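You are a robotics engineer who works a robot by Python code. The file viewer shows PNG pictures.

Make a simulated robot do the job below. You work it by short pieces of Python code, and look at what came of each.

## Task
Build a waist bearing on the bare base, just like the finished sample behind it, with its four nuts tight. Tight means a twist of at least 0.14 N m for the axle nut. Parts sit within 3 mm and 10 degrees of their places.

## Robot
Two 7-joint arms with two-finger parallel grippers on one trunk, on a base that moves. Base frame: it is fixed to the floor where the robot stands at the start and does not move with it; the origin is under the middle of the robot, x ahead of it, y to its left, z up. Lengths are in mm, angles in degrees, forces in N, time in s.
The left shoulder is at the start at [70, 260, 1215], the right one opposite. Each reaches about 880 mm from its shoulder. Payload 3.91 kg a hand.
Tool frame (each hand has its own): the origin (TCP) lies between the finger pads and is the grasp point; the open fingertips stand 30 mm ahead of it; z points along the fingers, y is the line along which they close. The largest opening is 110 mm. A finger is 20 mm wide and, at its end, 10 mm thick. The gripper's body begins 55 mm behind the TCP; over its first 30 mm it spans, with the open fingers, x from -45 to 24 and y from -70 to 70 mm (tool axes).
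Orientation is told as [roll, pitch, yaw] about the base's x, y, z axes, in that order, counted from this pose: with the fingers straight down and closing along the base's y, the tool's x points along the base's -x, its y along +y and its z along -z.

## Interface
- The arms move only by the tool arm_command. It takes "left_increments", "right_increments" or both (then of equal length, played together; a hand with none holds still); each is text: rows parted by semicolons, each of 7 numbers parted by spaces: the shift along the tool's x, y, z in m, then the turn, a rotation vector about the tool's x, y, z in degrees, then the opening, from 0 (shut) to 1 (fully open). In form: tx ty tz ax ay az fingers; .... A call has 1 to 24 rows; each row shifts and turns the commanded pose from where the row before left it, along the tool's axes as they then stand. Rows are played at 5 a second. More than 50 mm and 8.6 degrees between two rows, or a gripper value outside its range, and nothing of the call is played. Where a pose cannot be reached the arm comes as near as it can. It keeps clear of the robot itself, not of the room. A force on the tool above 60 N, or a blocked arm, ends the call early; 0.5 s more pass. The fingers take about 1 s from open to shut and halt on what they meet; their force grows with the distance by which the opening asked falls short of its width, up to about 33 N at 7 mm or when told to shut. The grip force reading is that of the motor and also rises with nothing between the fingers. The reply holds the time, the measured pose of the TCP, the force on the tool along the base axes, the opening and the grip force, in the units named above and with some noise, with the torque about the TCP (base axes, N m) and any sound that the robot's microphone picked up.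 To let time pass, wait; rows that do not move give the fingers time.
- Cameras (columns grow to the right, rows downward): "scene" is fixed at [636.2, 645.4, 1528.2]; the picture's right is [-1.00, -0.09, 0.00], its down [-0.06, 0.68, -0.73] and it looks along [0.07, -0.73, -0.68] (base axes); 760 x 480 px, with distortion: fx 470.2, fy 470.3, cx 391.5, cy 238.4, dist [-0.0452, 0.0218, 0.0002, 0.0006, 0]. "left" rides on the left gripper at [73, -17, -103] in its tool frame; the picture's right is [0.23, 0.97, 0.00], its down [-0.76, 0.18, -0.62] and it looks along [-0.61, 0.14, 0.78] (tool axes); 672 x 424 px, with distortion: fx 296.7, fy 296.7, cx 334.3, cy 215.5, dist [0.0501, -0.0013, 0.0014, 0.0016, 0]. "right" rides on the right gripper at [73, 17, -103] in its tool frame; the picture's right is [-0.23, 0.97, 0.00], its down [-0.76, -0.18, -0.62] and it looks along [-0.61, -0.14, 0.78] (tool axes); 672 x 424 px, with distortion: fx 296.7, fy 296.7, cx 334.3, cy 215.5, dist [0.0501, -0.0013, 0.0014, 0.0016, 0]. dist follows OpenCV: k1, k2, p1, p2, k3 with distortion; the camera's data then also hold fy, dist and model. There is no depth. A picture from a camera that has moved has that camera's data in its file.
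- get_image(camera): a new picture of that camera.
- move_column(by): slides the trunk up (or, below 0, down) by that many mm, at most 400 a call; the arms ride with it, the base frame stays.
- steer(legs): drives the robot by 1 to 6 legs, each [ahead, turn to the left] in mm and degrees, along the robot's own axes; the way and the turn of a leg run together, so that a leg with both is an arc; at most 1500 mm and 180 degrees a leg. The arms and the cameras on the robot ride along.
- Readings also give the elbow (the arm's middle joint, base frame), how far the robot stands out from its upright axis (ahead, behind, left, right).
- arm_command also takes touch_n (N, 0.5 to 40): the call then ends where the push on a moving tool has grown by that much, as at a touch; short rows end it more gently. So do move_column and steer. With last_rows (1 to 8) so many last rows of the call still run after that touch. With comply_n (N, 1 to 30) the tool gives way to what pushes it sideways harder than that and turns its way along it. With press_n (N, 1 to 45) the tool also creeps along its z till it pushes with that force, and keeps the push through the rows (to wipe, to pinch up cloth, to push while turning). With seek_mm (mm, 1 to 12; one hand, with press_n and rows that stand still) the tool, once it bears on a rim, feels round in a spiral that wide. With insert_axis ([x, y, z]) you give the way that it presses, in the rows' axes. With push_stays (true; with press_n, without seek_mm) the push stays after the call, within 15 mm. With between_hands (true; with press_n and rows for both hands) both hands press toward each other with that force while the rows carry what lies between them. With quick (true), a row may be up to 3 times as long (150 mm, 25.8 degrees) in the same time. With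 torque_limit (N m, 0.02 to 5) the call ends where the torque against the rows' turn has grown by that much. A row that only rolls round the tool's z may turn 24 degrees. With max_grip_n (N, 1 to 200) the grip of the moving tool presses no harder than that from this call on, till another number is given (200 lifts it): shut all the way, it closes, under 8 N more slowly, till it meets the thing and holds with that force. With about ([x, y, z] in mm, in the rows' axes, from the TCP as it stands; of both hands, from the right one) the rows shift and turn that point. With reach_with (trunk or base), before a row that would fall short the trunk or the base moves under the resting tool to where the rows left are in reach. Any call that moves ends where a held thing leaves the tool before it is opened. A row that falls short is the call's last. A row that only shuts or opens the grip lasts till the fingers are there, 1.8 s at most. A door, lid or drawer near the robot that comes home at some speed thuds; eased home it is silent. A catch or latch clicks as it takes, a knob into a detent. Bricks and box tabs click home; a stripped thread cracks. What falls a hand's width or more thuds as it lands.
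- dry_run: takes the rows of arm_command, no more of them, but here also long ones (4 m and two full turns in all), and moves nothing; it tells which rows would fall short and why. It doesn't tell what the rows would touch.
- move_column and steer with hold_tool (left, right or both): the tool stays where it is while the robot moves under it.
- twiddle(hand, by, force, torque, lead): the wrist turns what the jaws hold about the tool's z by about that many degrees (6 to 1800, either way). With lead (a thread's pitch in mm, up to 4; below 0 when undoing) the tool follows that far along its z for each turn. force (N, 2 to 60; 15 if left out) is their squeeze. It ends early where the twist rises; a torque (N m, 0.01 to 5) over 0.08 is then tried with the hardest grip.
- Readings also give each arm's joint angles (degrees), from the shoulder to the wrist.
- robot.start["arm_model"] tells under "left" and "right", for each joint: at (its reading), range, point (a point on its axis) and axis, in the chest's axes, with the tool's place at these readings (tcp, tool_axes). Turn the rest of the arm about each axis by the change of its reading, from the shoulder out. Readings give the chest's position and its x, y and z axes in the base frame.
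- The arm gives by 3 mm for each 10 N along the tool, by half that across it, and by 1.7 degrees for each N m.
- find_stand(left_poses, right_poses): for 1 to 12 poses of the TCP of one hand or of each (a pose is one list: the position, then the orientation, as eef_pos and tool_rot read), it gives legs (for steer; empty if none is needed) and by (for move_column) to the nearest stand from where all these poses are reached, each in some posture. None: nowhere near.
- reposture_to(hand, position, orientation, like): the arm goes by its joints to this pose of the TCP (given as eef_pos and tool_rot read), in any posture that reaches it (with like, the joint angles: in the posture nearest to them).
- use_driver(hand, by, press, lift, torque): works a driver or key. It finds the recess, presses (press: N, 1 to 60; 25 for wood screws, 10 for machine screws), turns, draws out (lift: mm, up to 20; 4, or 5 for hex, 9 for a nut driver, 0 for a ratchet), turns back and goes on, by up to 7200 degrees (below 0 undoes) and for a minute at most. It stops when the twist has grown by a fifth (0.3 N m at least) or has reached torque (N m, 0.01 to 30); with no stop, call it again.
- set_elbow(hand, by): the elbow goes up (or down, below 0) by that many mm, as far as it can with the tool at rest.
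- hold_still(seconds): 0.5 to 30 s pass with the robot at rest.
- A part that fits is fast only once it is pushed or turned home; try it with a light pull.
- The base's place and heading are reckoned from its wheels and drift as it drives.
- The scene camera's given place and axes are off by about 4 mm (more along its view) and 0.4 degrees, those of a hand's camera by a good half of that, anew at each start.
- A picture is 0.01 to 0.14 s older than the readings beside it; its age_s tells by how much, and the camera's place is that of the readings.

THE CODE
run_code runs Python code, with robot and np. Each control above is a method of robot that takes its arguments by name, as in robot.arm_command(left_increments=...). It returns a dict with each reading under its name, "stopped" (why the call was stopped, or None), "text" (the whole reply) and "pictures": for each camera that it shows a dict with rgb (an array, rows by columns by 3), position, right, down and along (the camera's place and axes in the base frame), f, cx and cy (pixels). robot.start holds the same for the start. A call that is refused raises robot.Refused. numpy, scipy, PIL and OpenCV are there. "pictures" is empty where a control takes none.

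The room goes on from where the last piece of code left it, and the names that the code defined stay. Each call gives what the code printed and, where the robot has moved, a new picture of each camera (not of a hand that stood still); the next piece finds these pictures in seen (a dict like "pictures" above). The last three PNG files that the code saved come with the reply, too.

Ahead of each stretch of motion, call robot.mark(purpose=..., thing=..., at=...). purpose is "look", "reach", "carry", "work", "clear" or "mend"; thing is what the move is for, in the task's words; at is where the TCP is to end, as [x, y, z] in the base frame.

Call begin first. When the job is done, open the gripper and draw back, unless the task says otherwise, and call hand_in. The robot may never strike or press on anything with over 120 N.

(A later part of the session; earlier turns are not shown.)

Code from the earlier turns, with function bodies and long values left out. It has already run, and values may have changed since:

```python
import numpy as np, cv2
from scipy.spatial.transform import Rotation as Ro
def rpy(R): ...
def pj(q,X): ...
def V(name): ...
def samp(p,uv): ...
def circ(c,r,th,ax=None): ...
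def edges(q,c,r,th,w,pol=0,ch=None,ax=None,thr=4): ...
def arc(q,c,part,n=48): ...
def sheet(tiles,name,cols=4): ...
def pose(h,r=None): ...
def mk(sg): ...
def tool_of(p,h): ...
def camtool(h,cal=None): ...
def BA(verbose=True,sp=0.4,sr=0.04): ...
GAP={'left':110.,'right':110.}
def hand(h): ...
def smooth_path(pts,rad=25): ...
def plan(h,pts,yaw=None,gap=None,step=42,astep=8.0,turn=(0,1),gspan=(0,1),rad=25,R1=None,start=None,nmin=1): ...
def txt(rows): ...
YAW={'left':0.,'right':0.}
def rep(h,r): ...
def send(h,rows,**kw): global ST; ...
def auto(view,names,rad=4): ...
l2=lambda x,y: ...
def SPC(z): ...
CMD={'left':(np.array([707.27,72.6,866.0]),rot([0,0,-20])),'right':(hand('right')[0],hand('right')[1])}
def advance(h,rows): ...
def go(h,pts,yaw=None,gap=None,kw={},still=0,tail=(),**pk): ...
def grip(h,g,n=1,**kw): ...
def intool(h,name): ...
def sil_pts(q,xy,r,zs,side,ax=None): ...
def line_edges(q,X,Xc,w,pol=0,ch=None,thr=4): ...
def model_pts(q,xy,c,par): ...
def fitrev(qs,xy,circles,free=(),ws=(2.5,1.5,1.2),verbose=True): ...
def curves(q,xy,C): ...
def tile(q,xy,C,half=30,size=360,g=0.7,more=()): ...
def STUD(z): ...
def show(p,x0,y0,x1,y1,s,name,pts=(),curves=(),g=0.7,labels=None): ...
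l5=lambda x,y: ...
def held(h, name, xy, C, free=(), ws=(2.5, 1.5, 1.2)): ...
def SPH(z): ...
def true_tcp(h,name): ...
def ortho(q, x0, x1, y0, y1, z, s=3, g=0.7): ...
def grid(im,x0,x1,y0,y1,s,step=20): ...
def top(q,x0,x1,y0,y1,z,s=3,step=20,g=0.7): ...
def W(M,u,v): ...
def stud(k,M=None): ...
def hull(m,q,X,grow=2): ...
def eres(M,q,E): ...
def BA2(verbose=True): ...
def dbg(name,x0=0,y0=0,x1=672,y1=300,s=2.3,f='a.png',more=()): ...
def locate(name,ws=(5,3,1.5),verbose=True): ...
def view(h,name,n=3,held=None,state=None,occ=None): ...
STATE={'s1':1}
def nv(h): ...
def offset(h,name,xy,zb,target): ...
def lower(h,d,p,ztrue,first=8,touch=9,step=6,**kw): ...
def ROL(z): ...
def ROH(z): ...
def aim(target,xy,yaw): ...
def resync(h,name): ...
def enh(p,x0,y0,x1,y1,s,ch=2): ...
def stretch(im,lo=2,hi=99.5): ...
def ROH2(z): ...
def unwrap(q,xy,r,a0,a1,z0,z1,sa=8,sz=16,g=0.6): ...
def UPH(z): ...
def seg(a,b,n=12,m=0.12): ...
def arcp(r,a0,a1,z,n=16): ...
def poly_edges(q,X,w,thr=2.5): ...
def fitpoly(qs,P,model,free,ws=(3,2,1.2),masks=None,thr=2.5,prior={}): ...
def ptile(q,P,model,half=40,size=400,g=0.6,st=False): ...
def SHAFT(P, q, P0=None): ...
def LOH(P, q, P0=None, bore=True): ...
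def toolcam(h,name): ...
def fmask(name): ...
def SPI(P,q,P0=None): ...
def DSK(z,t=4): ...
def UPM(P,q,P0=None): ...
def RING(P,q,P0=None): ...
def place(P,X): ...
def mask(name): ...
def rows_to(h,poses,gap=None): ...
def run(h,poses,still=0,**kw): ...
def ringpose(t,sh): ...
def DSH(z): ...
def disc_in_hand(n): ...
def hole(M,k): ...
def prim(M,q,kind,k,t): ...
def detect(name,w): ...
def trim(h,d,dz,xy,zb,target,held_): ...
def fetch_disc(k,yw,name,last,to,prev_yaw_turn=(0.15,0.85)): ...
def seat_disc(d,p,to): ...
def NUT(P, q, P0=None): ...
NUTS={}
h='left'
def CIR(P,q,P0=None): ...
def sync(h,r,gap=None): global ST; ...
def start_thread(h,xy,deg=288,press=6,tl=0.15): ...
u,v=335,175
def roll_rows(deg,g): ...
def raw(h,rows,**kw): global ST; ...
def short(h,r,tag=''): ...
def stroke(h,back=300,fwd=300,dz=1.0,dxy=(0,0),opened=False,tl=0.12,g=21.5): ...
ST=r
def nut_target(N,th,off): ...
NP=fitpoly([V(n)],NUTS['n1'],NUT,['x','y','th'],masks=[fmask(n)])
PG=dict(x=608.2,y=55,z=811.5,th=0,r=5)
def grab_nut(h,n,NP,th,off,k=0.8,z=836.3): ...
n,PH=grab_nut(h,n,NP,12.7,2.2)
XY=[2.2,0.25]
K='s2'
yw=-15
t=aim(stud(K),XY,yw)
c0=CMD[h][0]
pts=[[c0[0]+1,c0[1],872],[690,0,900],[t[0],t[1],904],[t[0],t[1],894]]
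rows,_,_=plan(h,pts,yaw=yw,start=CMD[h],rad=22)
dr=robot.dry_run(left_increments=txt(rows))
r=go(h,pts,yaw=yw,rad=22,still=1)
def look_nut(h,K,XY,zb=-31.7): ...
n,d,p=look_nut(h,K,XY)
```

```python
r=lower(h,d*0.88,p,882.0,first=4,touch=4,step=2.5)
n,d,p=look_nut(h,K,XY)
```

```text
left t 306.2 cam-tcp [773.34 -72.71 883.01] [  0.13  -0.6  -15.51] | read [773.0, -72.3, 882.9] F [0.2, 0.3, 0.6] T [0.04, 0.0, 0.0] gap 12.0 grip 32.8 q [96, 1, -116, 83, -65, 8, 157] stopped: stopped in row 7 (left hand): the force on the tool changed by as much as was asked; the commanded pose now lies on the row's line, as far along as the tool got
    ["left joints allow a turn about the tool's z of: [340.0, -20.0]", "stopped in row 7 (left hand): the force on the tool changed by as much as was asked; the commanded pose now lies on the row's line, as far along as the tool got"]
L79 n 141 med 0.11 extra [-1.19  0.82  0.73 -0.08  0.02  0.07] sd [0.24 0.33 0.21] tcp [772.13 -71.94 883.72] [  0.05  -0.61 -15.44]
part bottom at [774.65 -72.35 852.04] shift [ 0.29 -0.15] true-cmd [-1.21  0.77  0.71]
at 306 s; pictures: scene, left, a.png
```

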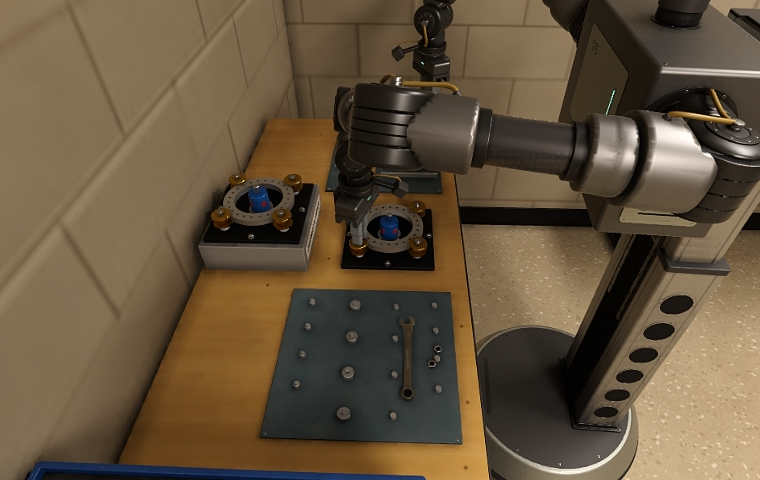

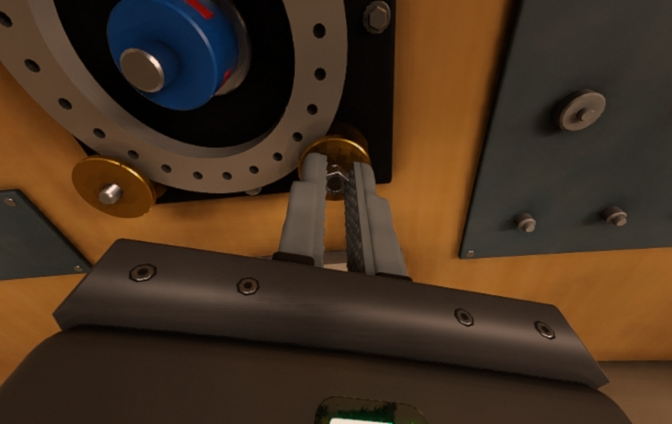

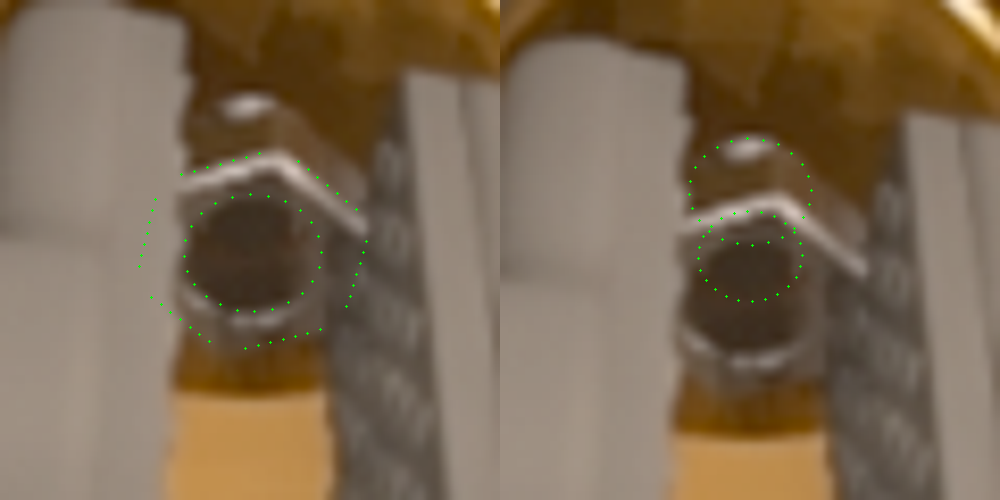

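```python
tl=[]
for k in ('L77','L78','L79'):
    im=show(V(k),310,148,366,204,9,None,g=0.45)[:504,:504].copy()
    for yy in range(0,504,45): im[yy,::4]=[0,255,0]
    tl.append(im)
sheet(tl,'a.png',3)
```

```text
at 306 s; pictures: a.png
```

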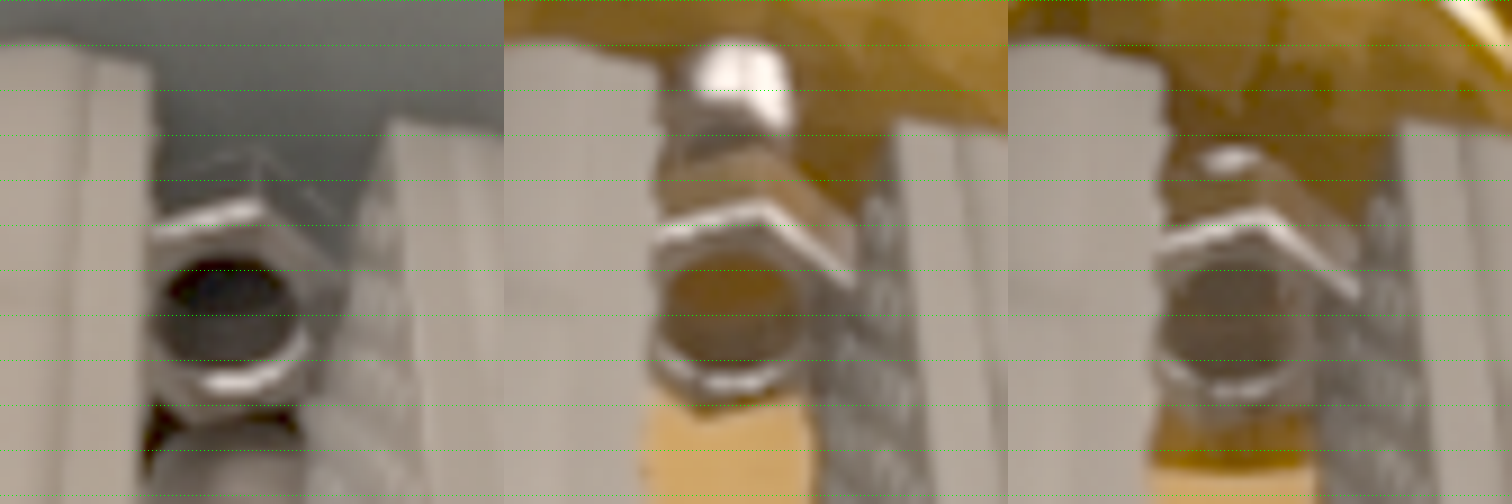

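```python
XY=[2.55,0.25]
robot.mark(purpose='work',thing='second nut',at=[774.9,-72.5,877.5])
r=start_thread(h,XY,deg=300)
n,d,p=look_nut(h,K,XY)
```

```text
left t 309.7 cam-tcp [773.06 -74.03 881.08] [-0.41 -0.39 44.74] | read [773.7, -74.7, 881.8] F [-1.0, 0.4, 7.1] T [0.01, 0.03, 0.0] gap 12.0 grip 33.0 q [110, -12, -148, 88, -28, 22, -124] stopped: None
    ["left joints allow a turn about the tool's z of: [40.0, -320.0]"]
L80 n 104 med 0.07 extra [-0.1  -0.41  1.24  0.02  0.04 -0.06] sd [0.31 0.24 0.18] tcp [772.94 -74.44 882.31] [-0.36 -0.37 44.69]
part bottom at [774.87 -72.47 850.63] shift [ 0.07 -0.03] true-cmd [-0.11 -0.41  1.24]
at 310 s; pictures: scene, left, a.png
```

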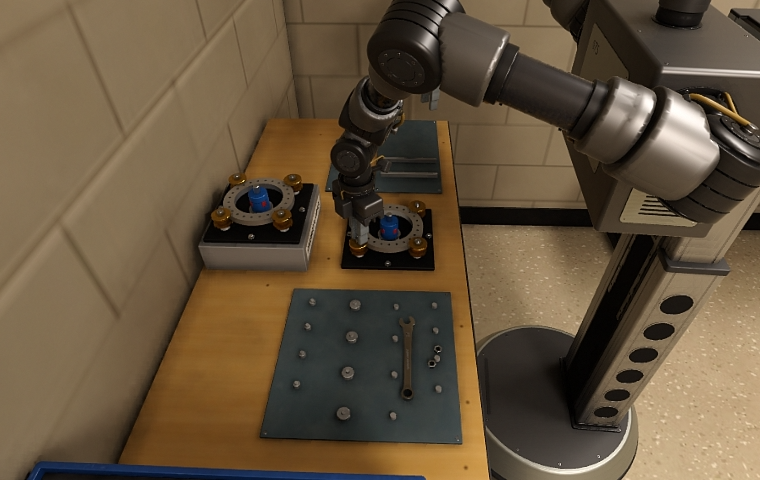

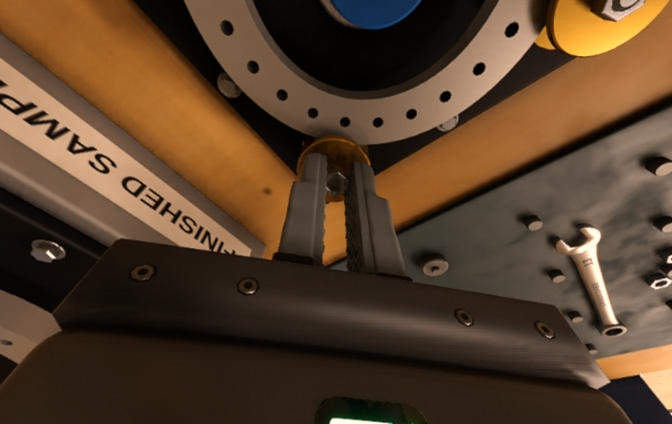

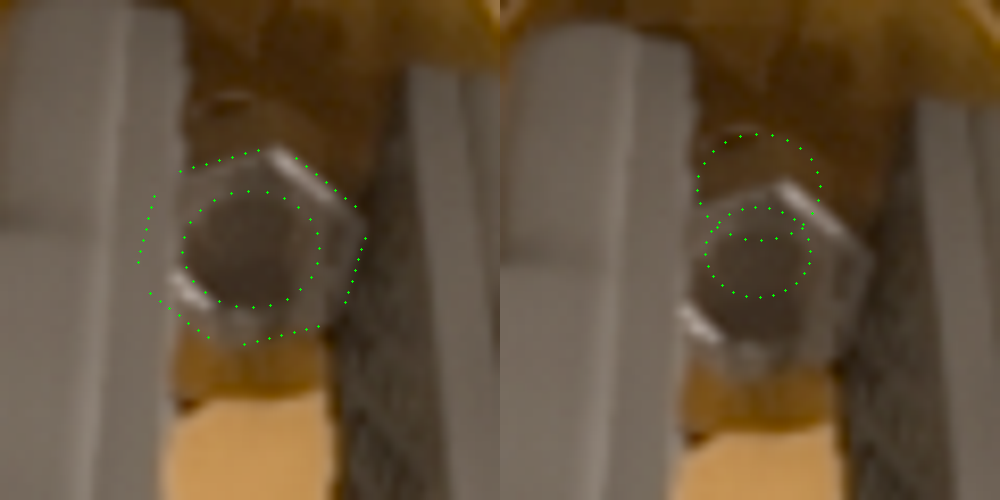

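```python
def stroke2(h,sh,dz,back=300,fwd=300,tl=0.12,g=21.5):
    rows=[np.r_[np.zeros(6),g/110]]
    if np.linalg.norm(sh)>0.5:
        rows+=[np.r_[sh[0]/1000,sh[1]/1000,0,0,0,-8,g/110]]+roll_rows(-(back-8),g)
    else: rows+=roll_rows(-back,g)
    rows+=[np.r_[0,0,dz/1000,0,0,0,g/110],np.zeros(7)]
    dr=robot.dry_run(**{h+'_increments':txt(rows)})
    if 'every row' not in dr['text']: print(dr['text']);return None,False
    r=raw(h,rows);short(h,r,'regrip')
    if r['stopped'] or not 11.3<r[h+'_finger_gap']<13.0 or np.abs(r[h+'_force']).max()>12: sync(h,r,0);return r,False
    y0=r[h+'_tool_rot'][2]
    r=raw(h,roll_rows(fwd,0),torque_limit=tl);short(h,r,'turn  ');sync(h,r,0)
    TURNED[0]+=fwd if not r['stopped'] else (y0-r[h+'_tool_rot'][2])%360
    return r,not r['stopped']
def run_down(h,K,sh,nmax,z0=883.8):
    for i in range(nmax):
        n=nv(h);view(h,n,held=(9,-32,-25));p,R=locate(n,verbose=False)
        zt=max(z0-(TURNED[0]+150)*1.25/360,877.4);dz=float(np.clip(p[2]-zt,-0.5,1.2))
        print('true',np.round(p,2),'axle',np.round(stud(K),2),'turned',TURNED[0],'dz %.2f'%dz)
        r,ok=stroke2(h,sh if i==0 else (0,0),dz)
        if not ok: return False
    return True
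TURNED=[300]
ok=run_down(h,K,(-2.55,0.25),2)
n,d,p=look_nut(h,K,[0,0])
```

```text
true [772.9 -74.4 882.3] axle [774.9 -72.5] turned 300 dz 0.08
regrip t 314.6 [775.3, -72.0, 879.1] [-0.1, -0.2, -15.2] F [-1.4, -0.8, 0.9] T [-0.04, 0.02, 0.05] gap 12.0 q7 153.9 stop: None
turn   t 317.7 [775.3, -72.5, 877.9] [-0.1, 0.2, 44.6] F [-2.2, -2.8, 0.2] T [-0.03, 0.0, 0.03] gap 12.0 q7 -137.8 stop: None
true [774.6 -73.  878.3] axle [774.9 -72.5] turned 600 dz -0.50
regrip t 322.2 [774.6, -72.4, 879.7] [-0.1, -0.1, -15.4] F [0.0, 1.0, -0.8] T [-0.02, 0.05, -0.03] gap 12.0 q7 152.9 stop: None
turn   t 325.2 [775.1, -72.5, 878.3] [-0.1, 0.1, 44.8] F [-0.2, -1.7, 0.3] T [-0.11, 0.01, 0.06] gap 12.0 q7 -136.6 stop: None
L83 n 104 med 0.09 extra [-0.19 -0.45  1.3  -0.02  0.02 -0.01] sd [0.25 0.24 0.17] tcp [774.61 -72.99 878.48] [-0.06  0.01 44.66]
part bottom at [774.63 -73.01 846.78] shift [0.31 0.52] true-cmd [-0.21 -0.5   1.26]
at 325 s; pictures: scene, left, a.png
```

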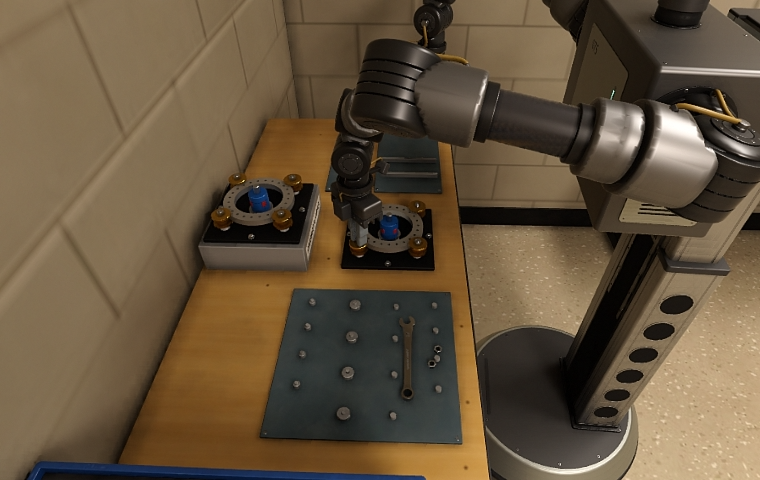

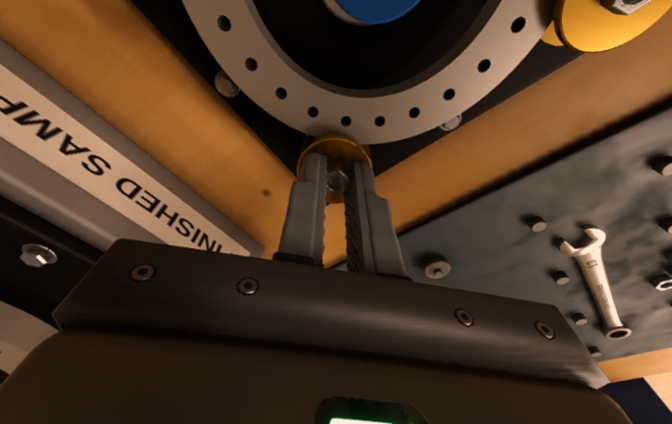

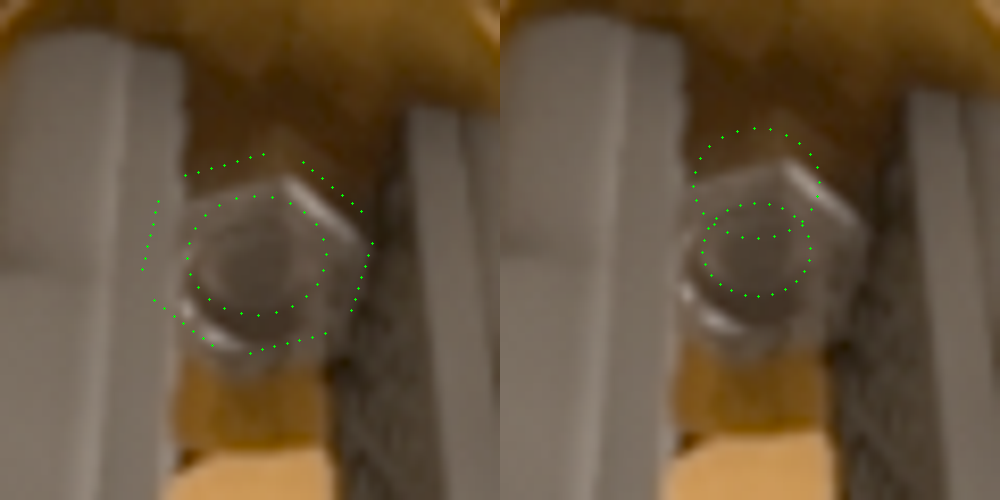

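```python
def run_down(h,K,sh,nmax,z0=883.8,dz0=None):
    for i in range(nmax):
        n=nv(h);view(h,n,held=(9,-32,-25));p,R=locate(n,verbose=False)
        zt=max(z0-(TURNED[0]+300)*1.25/360,877.4);dz=float(np.clip(p[2]-zt,0,1.1))
        if i==0 and dz0 is not None: dz=dz0
        print('true',np.round(p,2),'axle',np.round(stud(K),2),'turned',TURNED[0],'dz %.2f'%dz)
        r,ok=stroke2(h,sh if i==0 else (0,0),dz)
        if not ok: return False
    return True
ok=run_down(h,K,(0,0),4);print(TURNED)
n,d,p=look_nut(h,K,[0,0])
```

```text
true [774.6 -73.  878.5] axle [774.9 -72.5] turned 900 dz 0.00
regrip t 329.5 [774.8, -71.8, 880.0] [-0.4, -0.3, -15.5] F [0.3, -1.4, 1.4] T [-0.01, 0.0, 0.04] gap 12.0 q7 153.4 stop: None
turn   t 333.0 [775.3, -70.7, 879.5] [-0.3, -0.1, 44.6] F [0.4, -0.1, -2.0] T [-0.02, 0.03, -0.01] gap 12.0 q7 -136.0 stop: None
true [774.8 -72.6 878.8] axle [774.9 -72.5] turned 1200 dz 0.16
regrip t 337.7 [775.7, -72.2, 880.4] [0.0, -0.4, -15.3] F [1.2, 0.5, 0.9] T [-0.02, 0.01, 0.01] gap 12.0 q7 153.0 stop: None
turn   t 340.8 [775.5, -72.5, 879.4] [-0.2, -0.1, 44.4] F [0.4, -2.4, -0.2] T [-0.09, 0.0, -0.01] gap 12.0 q7 -137.1 stop: None
true [774.8 -72.7 879.6] axle [774.9 -72.5] turned 1500 dz 1.10
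regrip t 345.3 [774.9, -72.4, 879.2] [0.1, -0.4, -15.1] F [0.0, -1.9, 0.3] T [-0.02, 0.02, 0.02] gap 12.0 q7 154.2 stop: None
turn   t 348.4 [775.6, -71.9, 878.4] [-0.4, 0.1, 44.5] F [-1.6, -1.1, -0.3] T [0.06, 0.06, 0.08] gap 12.0 q7 -136.1 stop: None
true [774.9 -72.5 877.8] axle [774.9 -72.5] turned 1800 dz 0.44
regrip t 352.8 [775.2, -72.2, 878.7] [-0.1, -0.1, -15.3] F [0.2, -0.8, 0.6] T [0.0, 0.03, 0.09] gap 12.1 q7 152.5 stop: None
turn   t 353.9 [775.3, -72.1, 878.7] [0.0, -0.4, -56.7] F [-0.1, -0.5, -0.3] T [0.1, -0.01, -0.08] gap 12.1 q7 114.2 stop: stopped in row 3 (left hand): the torque grew by the amount asked; the commanded pose is now the measured one
[1841.4]
L88 n 145 med 0.12 extra [-0.56  0.22  0.31  0.   -0.09  0.01] sd [0.34 0.18 0.17] tcp [774.54 -72.21 878.12] [  0.04  -0.39 -57.03]
part bottom at [774.67 -72.38 846.42] shift [ 0.26 -0.12] true-cmd [-0.4   0.23  0.39]
at 354 s; pictures: scene, left, a.png
```

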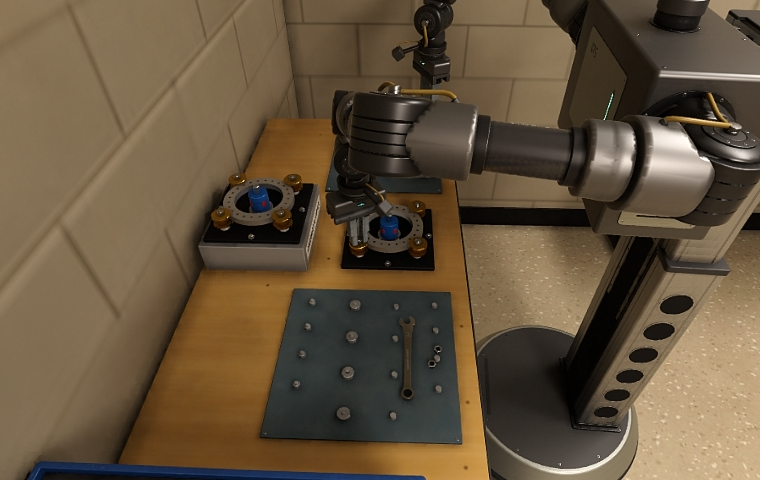

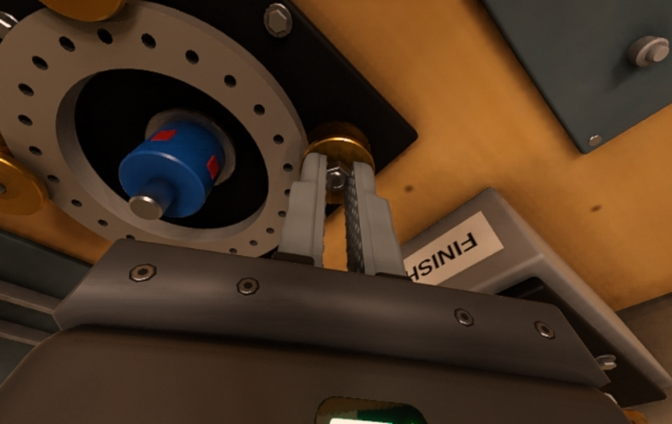

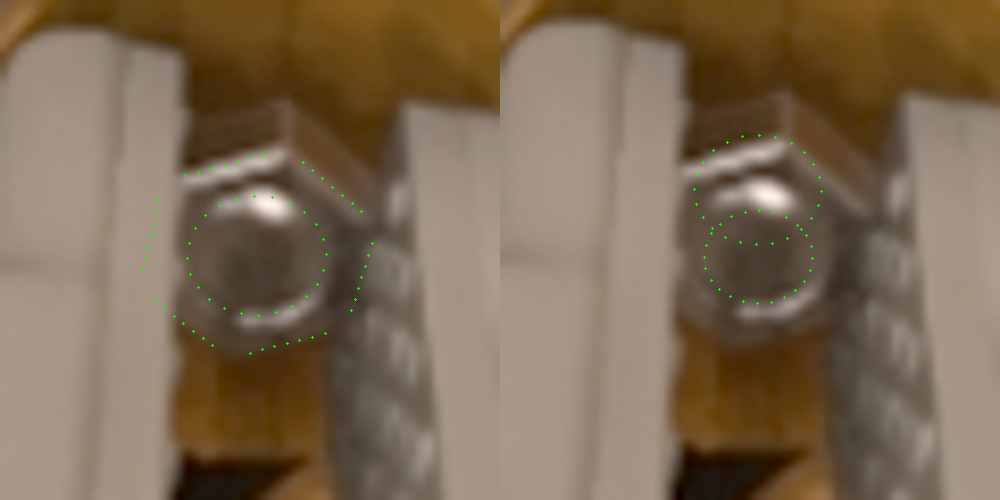

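```python
def tighten(h,tl=0.27,k=18,a=2.5):
    y0=ST[h+'_tool_rot'][2];T0=ST[h+'_ft_torque'][2]
    r=raw(h,[np.r_[0,0,0,0,0,a,0]]*k,torque_limit=tl);short(h,r,'tighten');sync(h,r,0)
    print('start torque',T0,'turned',(y0-r[h+'_tool_rot'][2])%360)
    return r
r=tighten(h)
n0=n;n,d,p=look_nut(h,K,[0,0])
sheet([show(V(k),u-25,v-22,u+25,v+28,10,None,g=0.6)[:500,:500] for k in (n0,n)],'a.png',2)
```

```text
tighten t 357.8 [775.5, -72.0, 878.6] [-0.1, -0.7, -86.3] F [-0.3, -0.8, -0.4] T [-0.04, 0.0, 0.02] gap 12.1 q7 87.4 stop: stopped in row 14 (left hand): the torque grew by the amount asked; the commanded pose is now the measured one
start torque -0.08 turned 29.599999999999994
L89 n 110 med 0.09 extra [-0.92  1.16  0.79 -0.04  0.02  0.04] sd [0.29 0.31 0.24] tcp [774.8  -71.92 878.25] [ -0.02  -0.75 -86.3 ]
part bottom at [774.82 -72.34 846.55] shift [ 0.12 -0.16] true-cmd [-0.9   1.11  0.83]
at 358 s; pictures: scene, left, a.png
```

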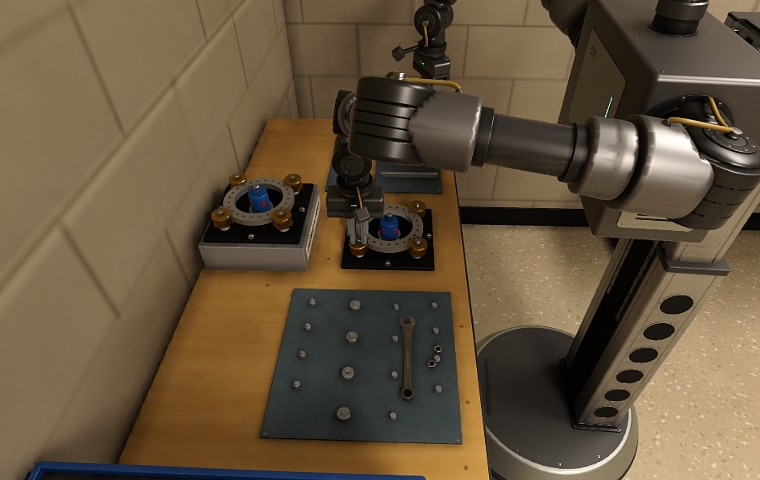

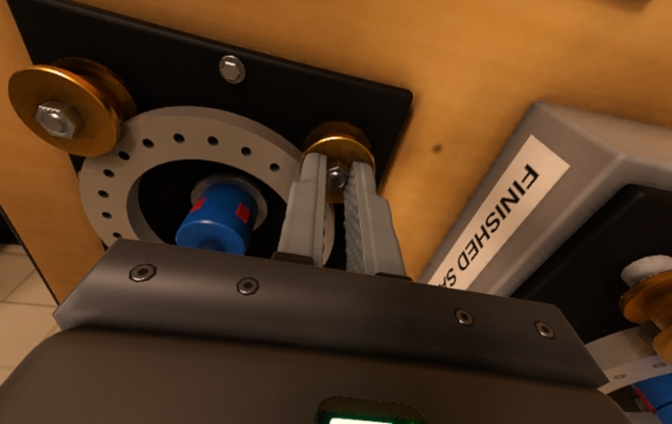

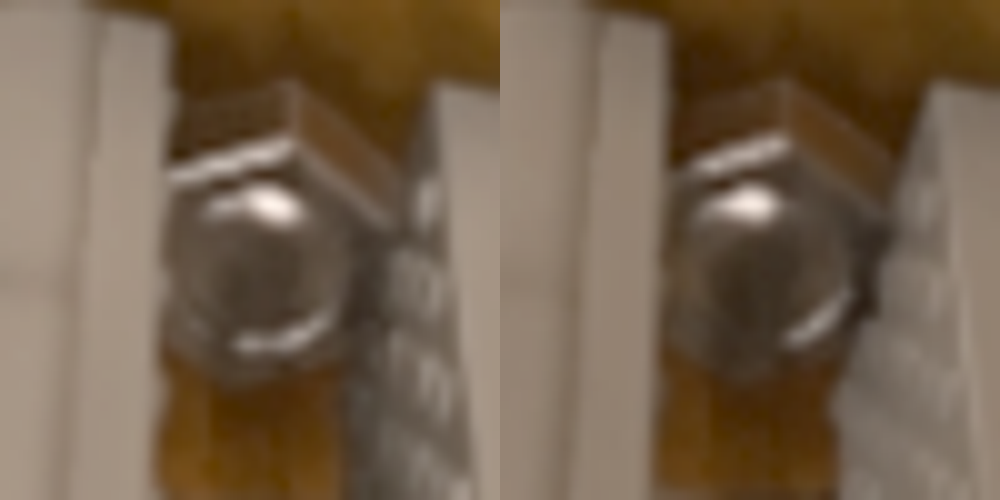

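```python
r=raw(h,[np.r_[0,0,0,0,0,4.5,0]]*2);short(h,r,'check');sync(h,r,0)
n0=n;n,d,p=look_nut(h,K,[0,0])
sheet([show(V(k),u-25,v-22,u+25,v+28,10,None,g=0.6)[:500,:500] for k in (n0,n)],'a.png',2)
```

```text
check t 358.6 [775.6, -71.8, 878.6] [-0.2, -0.7, -94.4] F [-0.3, 0.1, 0.5] T [0.04, 0.07, 0.27] gap 12.3 q7 79.6 stop: None
L90 n 108 med 0.10 extra [ 0.68  0.62  0.19 -0.04 -0.12  0.02] sd [0.37 0.34 0.28] tcp [774.94 -71.69 878.18] [ -0.09  -0.79 -94.42]
part bottom at [774.86 -72.12 846.48] shift [ 0.08 -0.38] true-cmd [0.92 0.56 0.26]
at 359 s; pictures: scene, left, a.png
```

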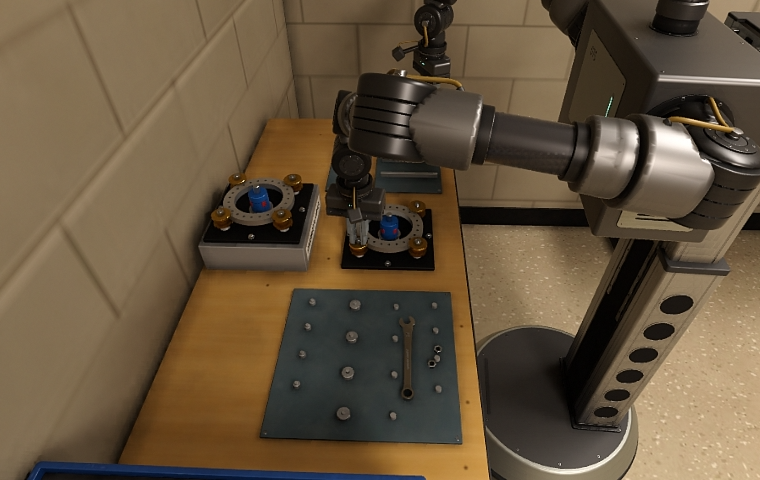

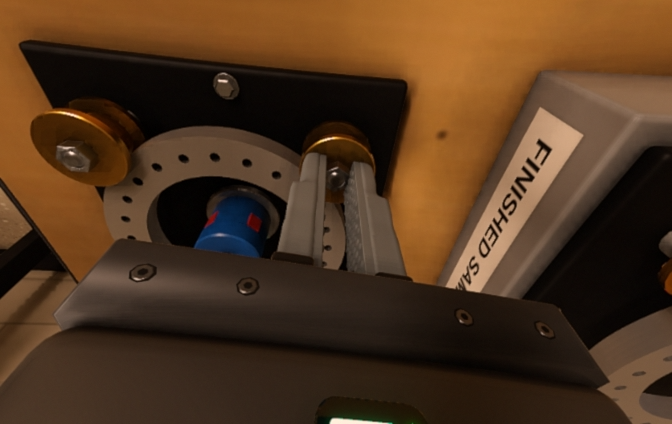

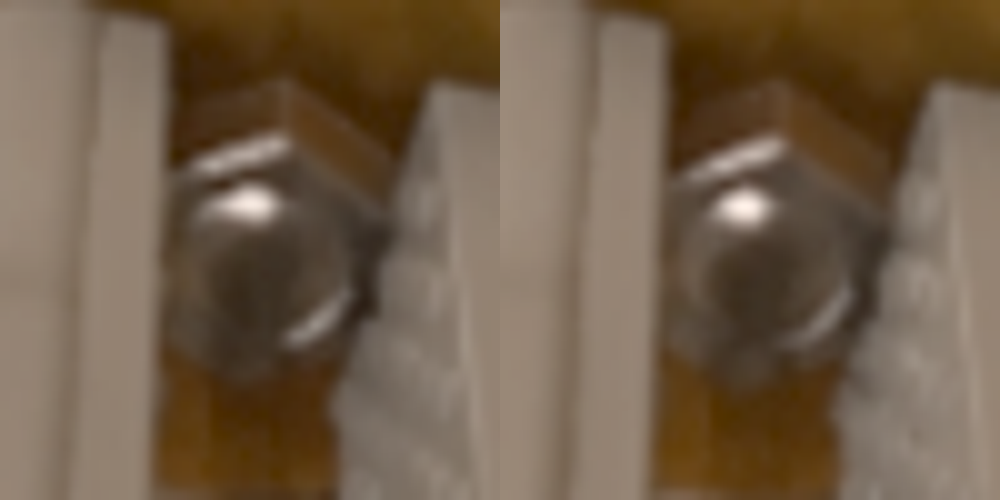

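```python
STATE['s2']=4
YAW[h]=rpy(CMD[h][1])[2];GAP[h]=24
t,yw=nut_target(NUTS['n2'],-9,0);c0=CMD[h][0]
pts=[[c0[0],c0[1],905],[t[0]+25,t[1]-30,893],[t[0],t[1],875],[t[0],t[1],855]]
rows,_,_=plan(h,pts,yaw=yw,gap=24,start=CMD[h],rad=14)
dr=robot.dry_run(left_increments=txt(rows));print(len(rows),dr['text'])
assert 'every row' in dr['text']
P=c0.copy();R=CMD[h][1].copy()
for rw in rows[:3]:
    P=P+R@rw[:3]*1000;R=R@Ro.from_rotvec(np.radians(rw[3:6])).as_matrix();print(P,rpy(R))
robot.mark(purpose='clear',thing='second nut',at=[775,-72,890])
r=raw(h,[np.r_[np.zeros(6),24/110]]);short(h,r,'open')
assert r['left_finger_gap']>21
robot.mark(purpose='reach',thing='third nut',at=[float(t[0]),float(t[1]),836.3])
r=go(h,pts,yaw=yw,gap=24,rad=14,still=1)
n=nv(h);view(h,n)
NP=fitpoly([V(n)],NUTS['n2'],NUT,['x','y','th'],masks=[fmask(n)])
PG=dict(x=600.3,y=173,z=811.5,th=0,r=5)
sheet([ptile(V(n),NP,NUT,40,560),ptile(V(n),PG,CIR,40,560)],'a.png',2);print(true_tcp(h,n)[0])
```

```text
12 every row is in reach
[774.  -72.2 893.6] [ -0.2  -0.7 -94.8]
[766.1 -61.9 904.3] [ -0.2  -0.6 -95.2]
[751.4 -42.5 903.2] [ -0.2  -0.6 -95.6]
open t 359.3 [775.7, -72.1, 878.4] [-0.1, -0.7, -95.2] F [-1.0, -0.2, -0.6] T [-0.01, -0.01, 0.02] gap 23.9 q7 79.0 stop: None
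left t 362.1 cam-tcp [602.17 159.09 854.38] [  0.31  -0.14 -99.77] | read [602.0, 158.3, 854.4] F [-0.1, -0.7, 0.7] T [-0.01, 0.02, 0.02] gap 23.9 grip 0.0 q [96, 38, -125, 133, -63, -17, 79] stopped: None
    ["left joints allow a turn about the tool's z of: [250.0, -90.0]"]
{'x': 598.24, 'y': 153.95, 'z': 811.0, 'th': -6.27, 'a': 6.62, 'r': 4.22} med 0.14 n 57
[602.1 158.7 854.4]
at 362 s; pictures: scene, left, a.png
```

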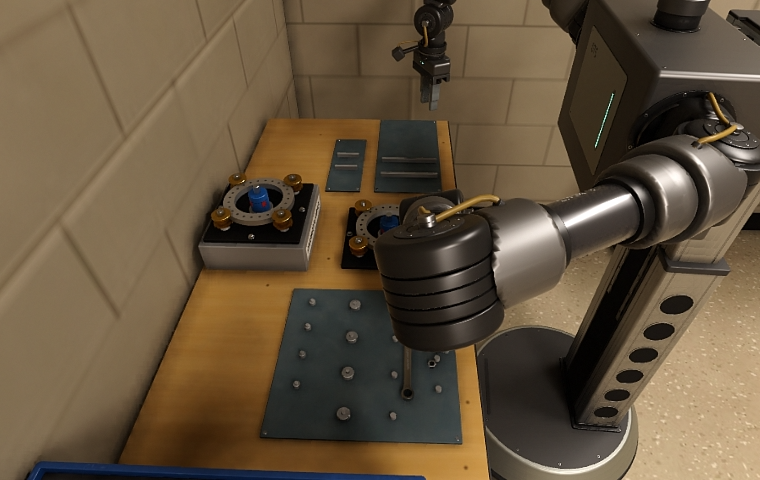

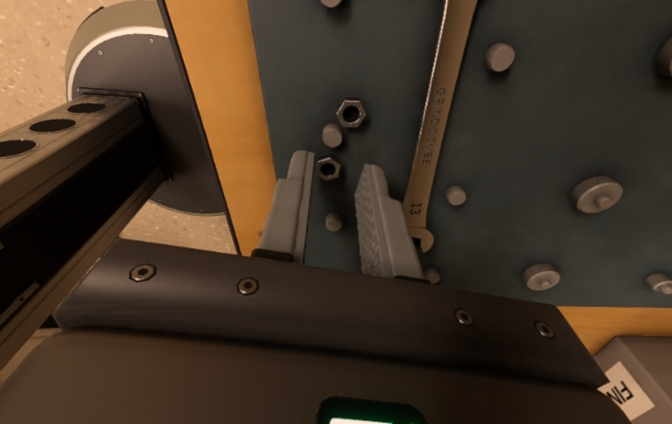

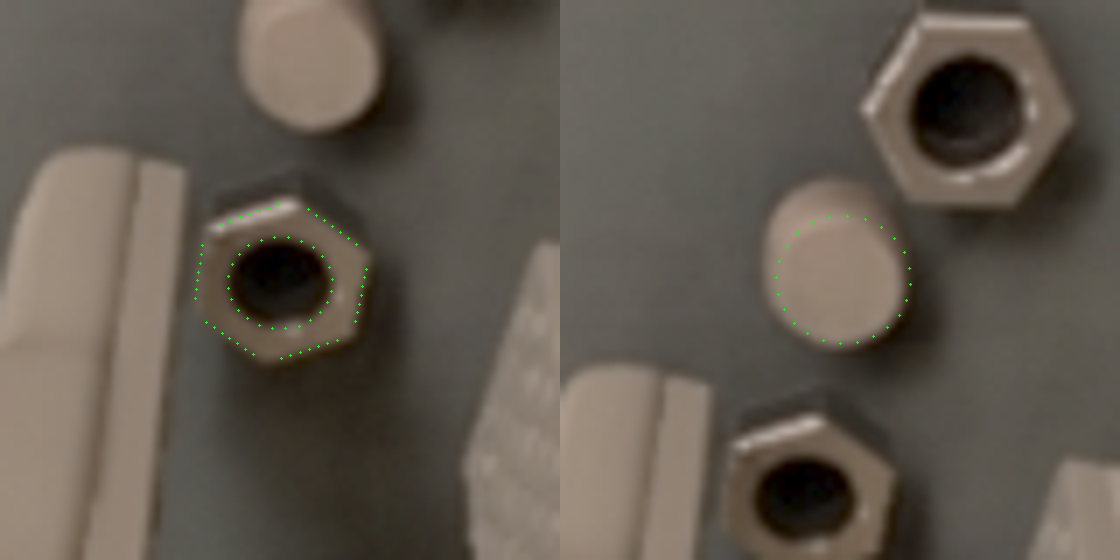

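```python
n,PH=grab_nut(h,n,NP,-6.5,-0.3,k=0.93)
```

```text
shift [ -3.6  -4.7 -18.1] yaw -96.5
left t 364.2 cam-tcp [598.5  153.76 837.26] [  0.27  -0.06 -97.2 ] | read [597.8, 153.1, 836.8] F [0.1, -0.3, -1.2] T [-0.02, -0.01, -0.01] gap 12.2 grip 32.9 q [93, 37, -126, 131, -62, -20, 82] stopped: None
    ["left joints allow a turn about the tool's z of: [250.0, -90.0]"]
{'x': -1.96, 'y': 0.25, 'z': -25.3, 'th': 90, 'a': 6.62, 'r': 4.22} med 0.05 n 11
at 364 s; pictures: scene, left, a.png
```

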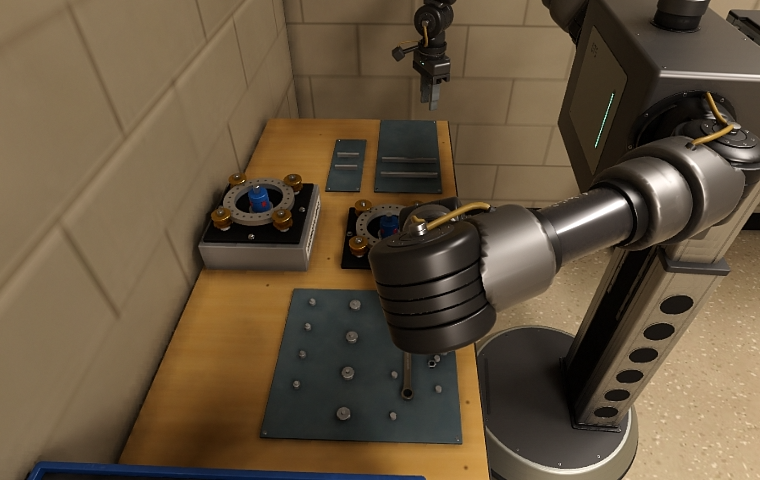

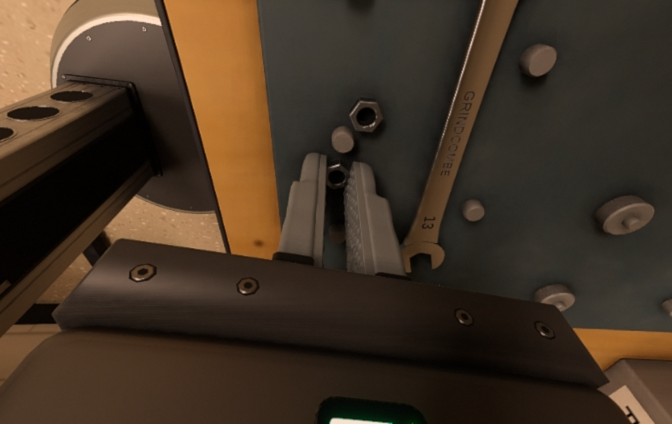

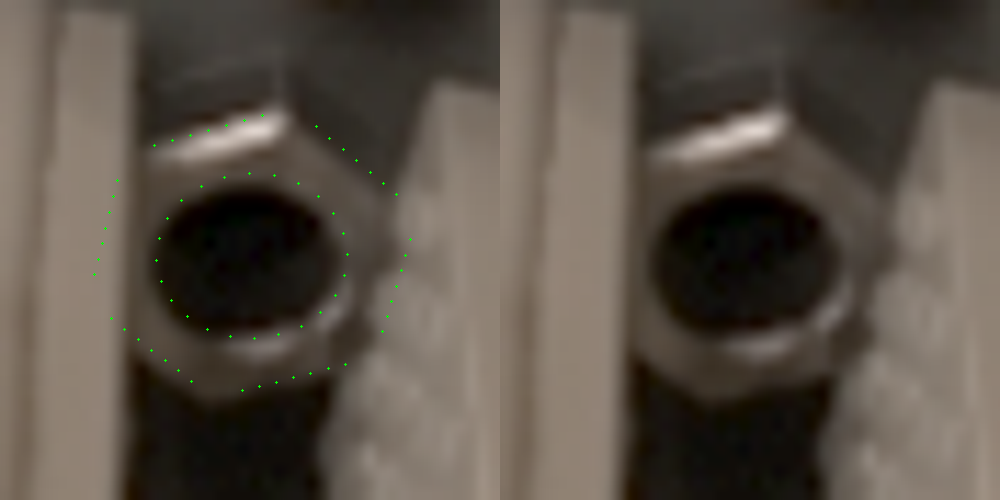

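```python
XY=[-1.1,0.2];K='s4';yw=-12;PH['z']=-25.9
t=aim(stud(K),XY,yw);c0=CMD[h][0]
pts=[[c0[0]+1,c0[1],872],[690,10,912],[t[0]-2,t[1]+8,916],[t[0],t[1],894]]
rows,_,_=plan(h,pts,yaw=yw,start=CMD[h],rad=20)
dr=robot.dry_run(left_increments=txt(rows));print(len(rows),dr['text'])
assert 'every row' in dr['text']
robot.mark(purpose='carry',thing='third nut',at=[float(t[0]),float(t[1]),884])
r=go(h,pts,yaw=yw,rad=20,still=1)
n,d,p=look_nut(h,K,XY,-32.3)
```

```text
16 every row is in reach
left t 368.1 cam-tcp [ 782.36 -197.46  894.21] [  0.07  -0.53 -12.85] | read [783.1, -196.6, 893.2] F [-0.3, -1.4, 0.1] T [0.01, 0.0, -0.01] gap 12.2 grip 33.0 q [92, -20, -113, 53, -72, 15, 152] stopped: None
    ["left joints allow a turn about the tool's z of: [340.0, -30.0]"]
L93 n 134 med 0.09 extra [ 0.01 -0.02 -0.37  0.01 -0.01 -0.04] sd [0.24 0.26 0.17] tcp [ 782.39 -197.51  893.85] [  0.08  -0.54 -12.89]
part bottom at [ 781.67 -197.1   861.54] shift [ 1.6 -0.3] true-cmd [-1.91  0.31 -0.15]
at 368 s; pictures: scene, left, a.png
```

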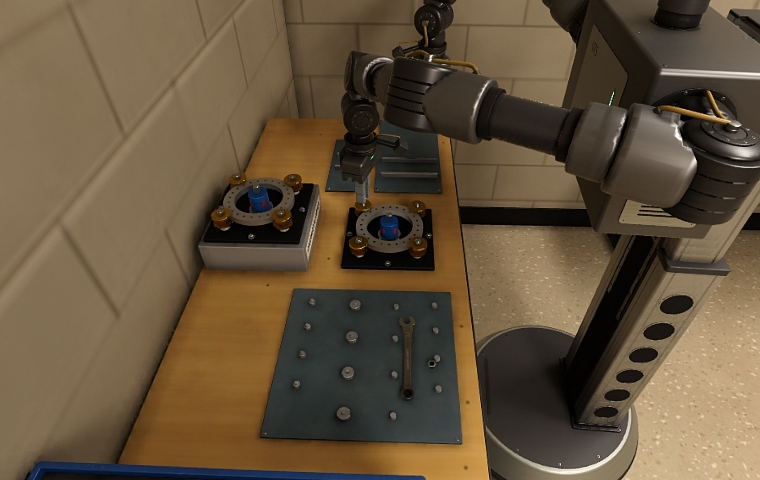

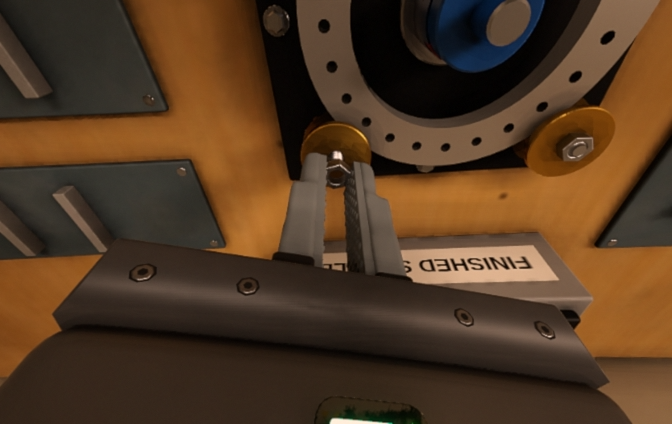

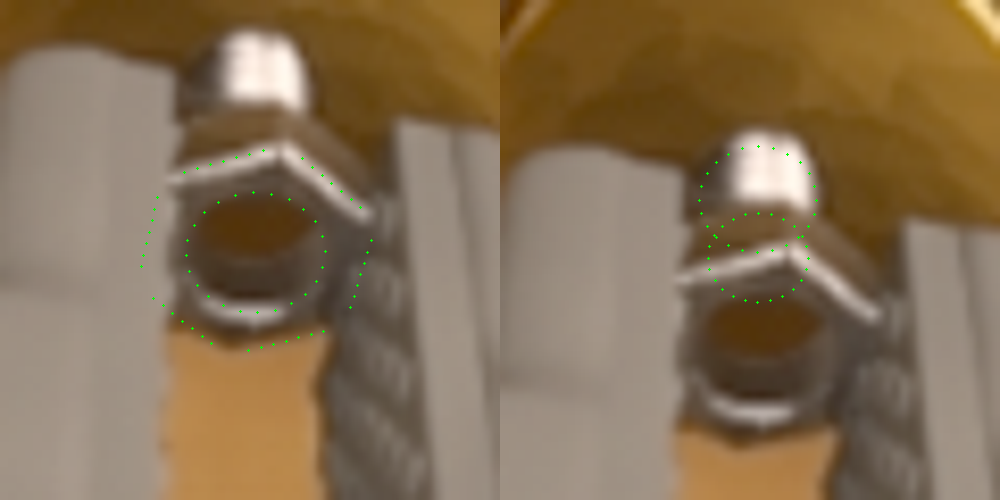

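```python
r=lower(h,d*0.8,p,882.5,first=4,touch=4,step=2.5)
n0=n;n,d,p=look_nut(h,K,XY,-32.3)
```

```text
left t 369.7 cam-tcp [ 783.18 -197.75  884.45] [  0.04  -0.5  -13.04] | read [784.2, -197.7, 885.1] F [-1.1, 0.1, 2.4] T [0.07, 0.07, 0.01] gap 12.2 grip 33.2 q [91, -20, -114, 51, -71, 15, 151] stopped: None
    ["left joints allow a turn about the tool's z of: [340.0, -30.0]"]
L94 n 137 med 0.09 extra [ 0.87 -0.09  0.09  0.02 -0.03  0.06] sd [0.25 0.24 0.16] tcp [ 784.1  -197.72  884.58] [  0.06  -0.52 -12.97]
part bottom at [ 783.37 -197.32  852.27] shift [-0.1  -0.08] true-cmd [-1.48  0.34  1.93]
at 370 s; pictures: scene, left, a.png
```

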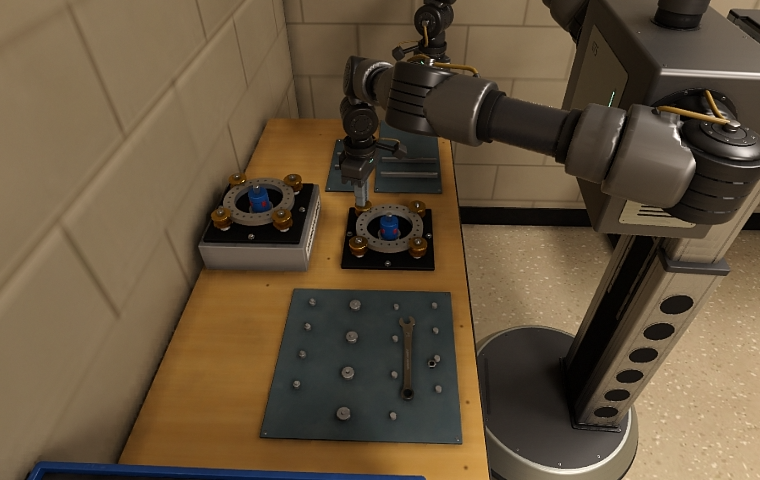

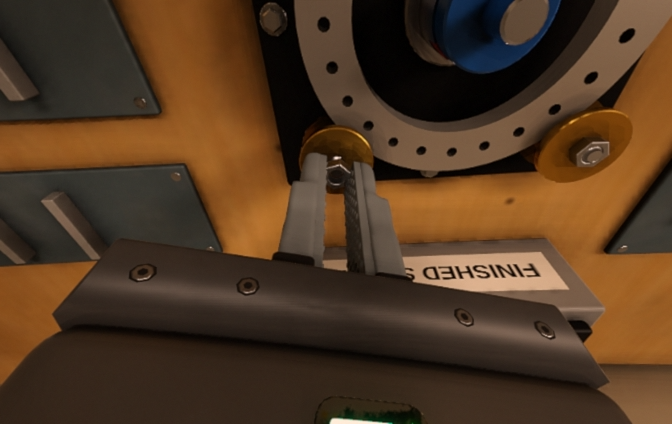

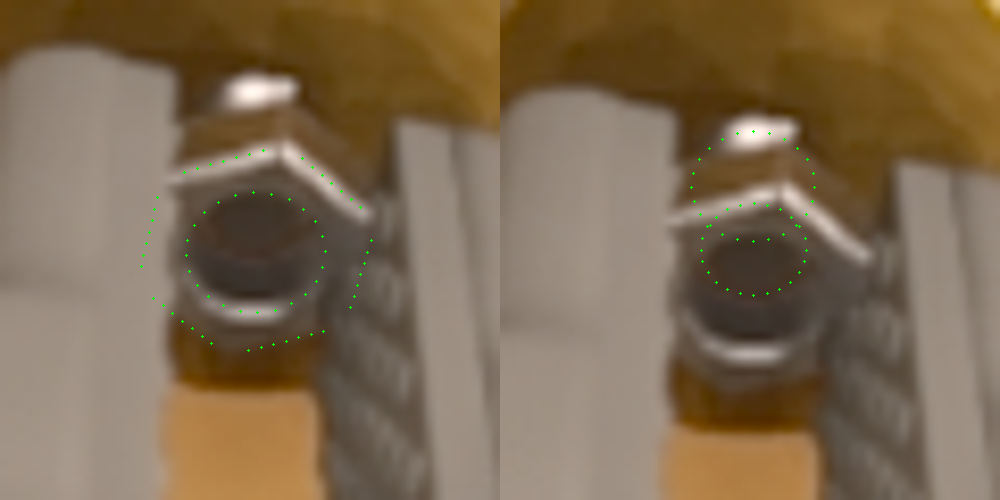

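```python
dr=robot.dry_run(left_increments=txt(roll_rows(300,0)));print(dr['text'])
assert 'every row' in dr['text']
robot.mark(purpose='work',thing='third nut',at=[783.3,-197.4,877.5])
r=start_thread(h,XY,deg=300,press=5)
n,d,p=look_nut(h,K,XY,-32.3)
```

```text
every row is in reach
left t 373.1 cam-tcp [ 784.6  -195.93  882.9 ] [-0.11 -0.34 47.05] | read [785.6, -196.1, 883.4] F [0.5, 0.1, 5.2] T [0.02, 0.09, 0.0] gap 12.2 grip 33.0 q [102, -25, -140, 63, -42, 33, -126] stopped: None
    ["left joints allow a turn about the tool's z of: [40.0, -330.0]"]
L95 n 174 med 0.14 extra [-0.87 -0.87  0.24  0.04 -0.13  0.1 ] sd [0.21 0.23 0.21] tcp [ 783.85 -196.67  883.27] [-0.18 -0.46 47.15]
part bottom at [ 783.2  -197.22  850.97] shift [ 0.07 -0.18] true-cmd [-0.75 -0.74  0.37]
at 373 s; pictures: scene, left, a.png
```

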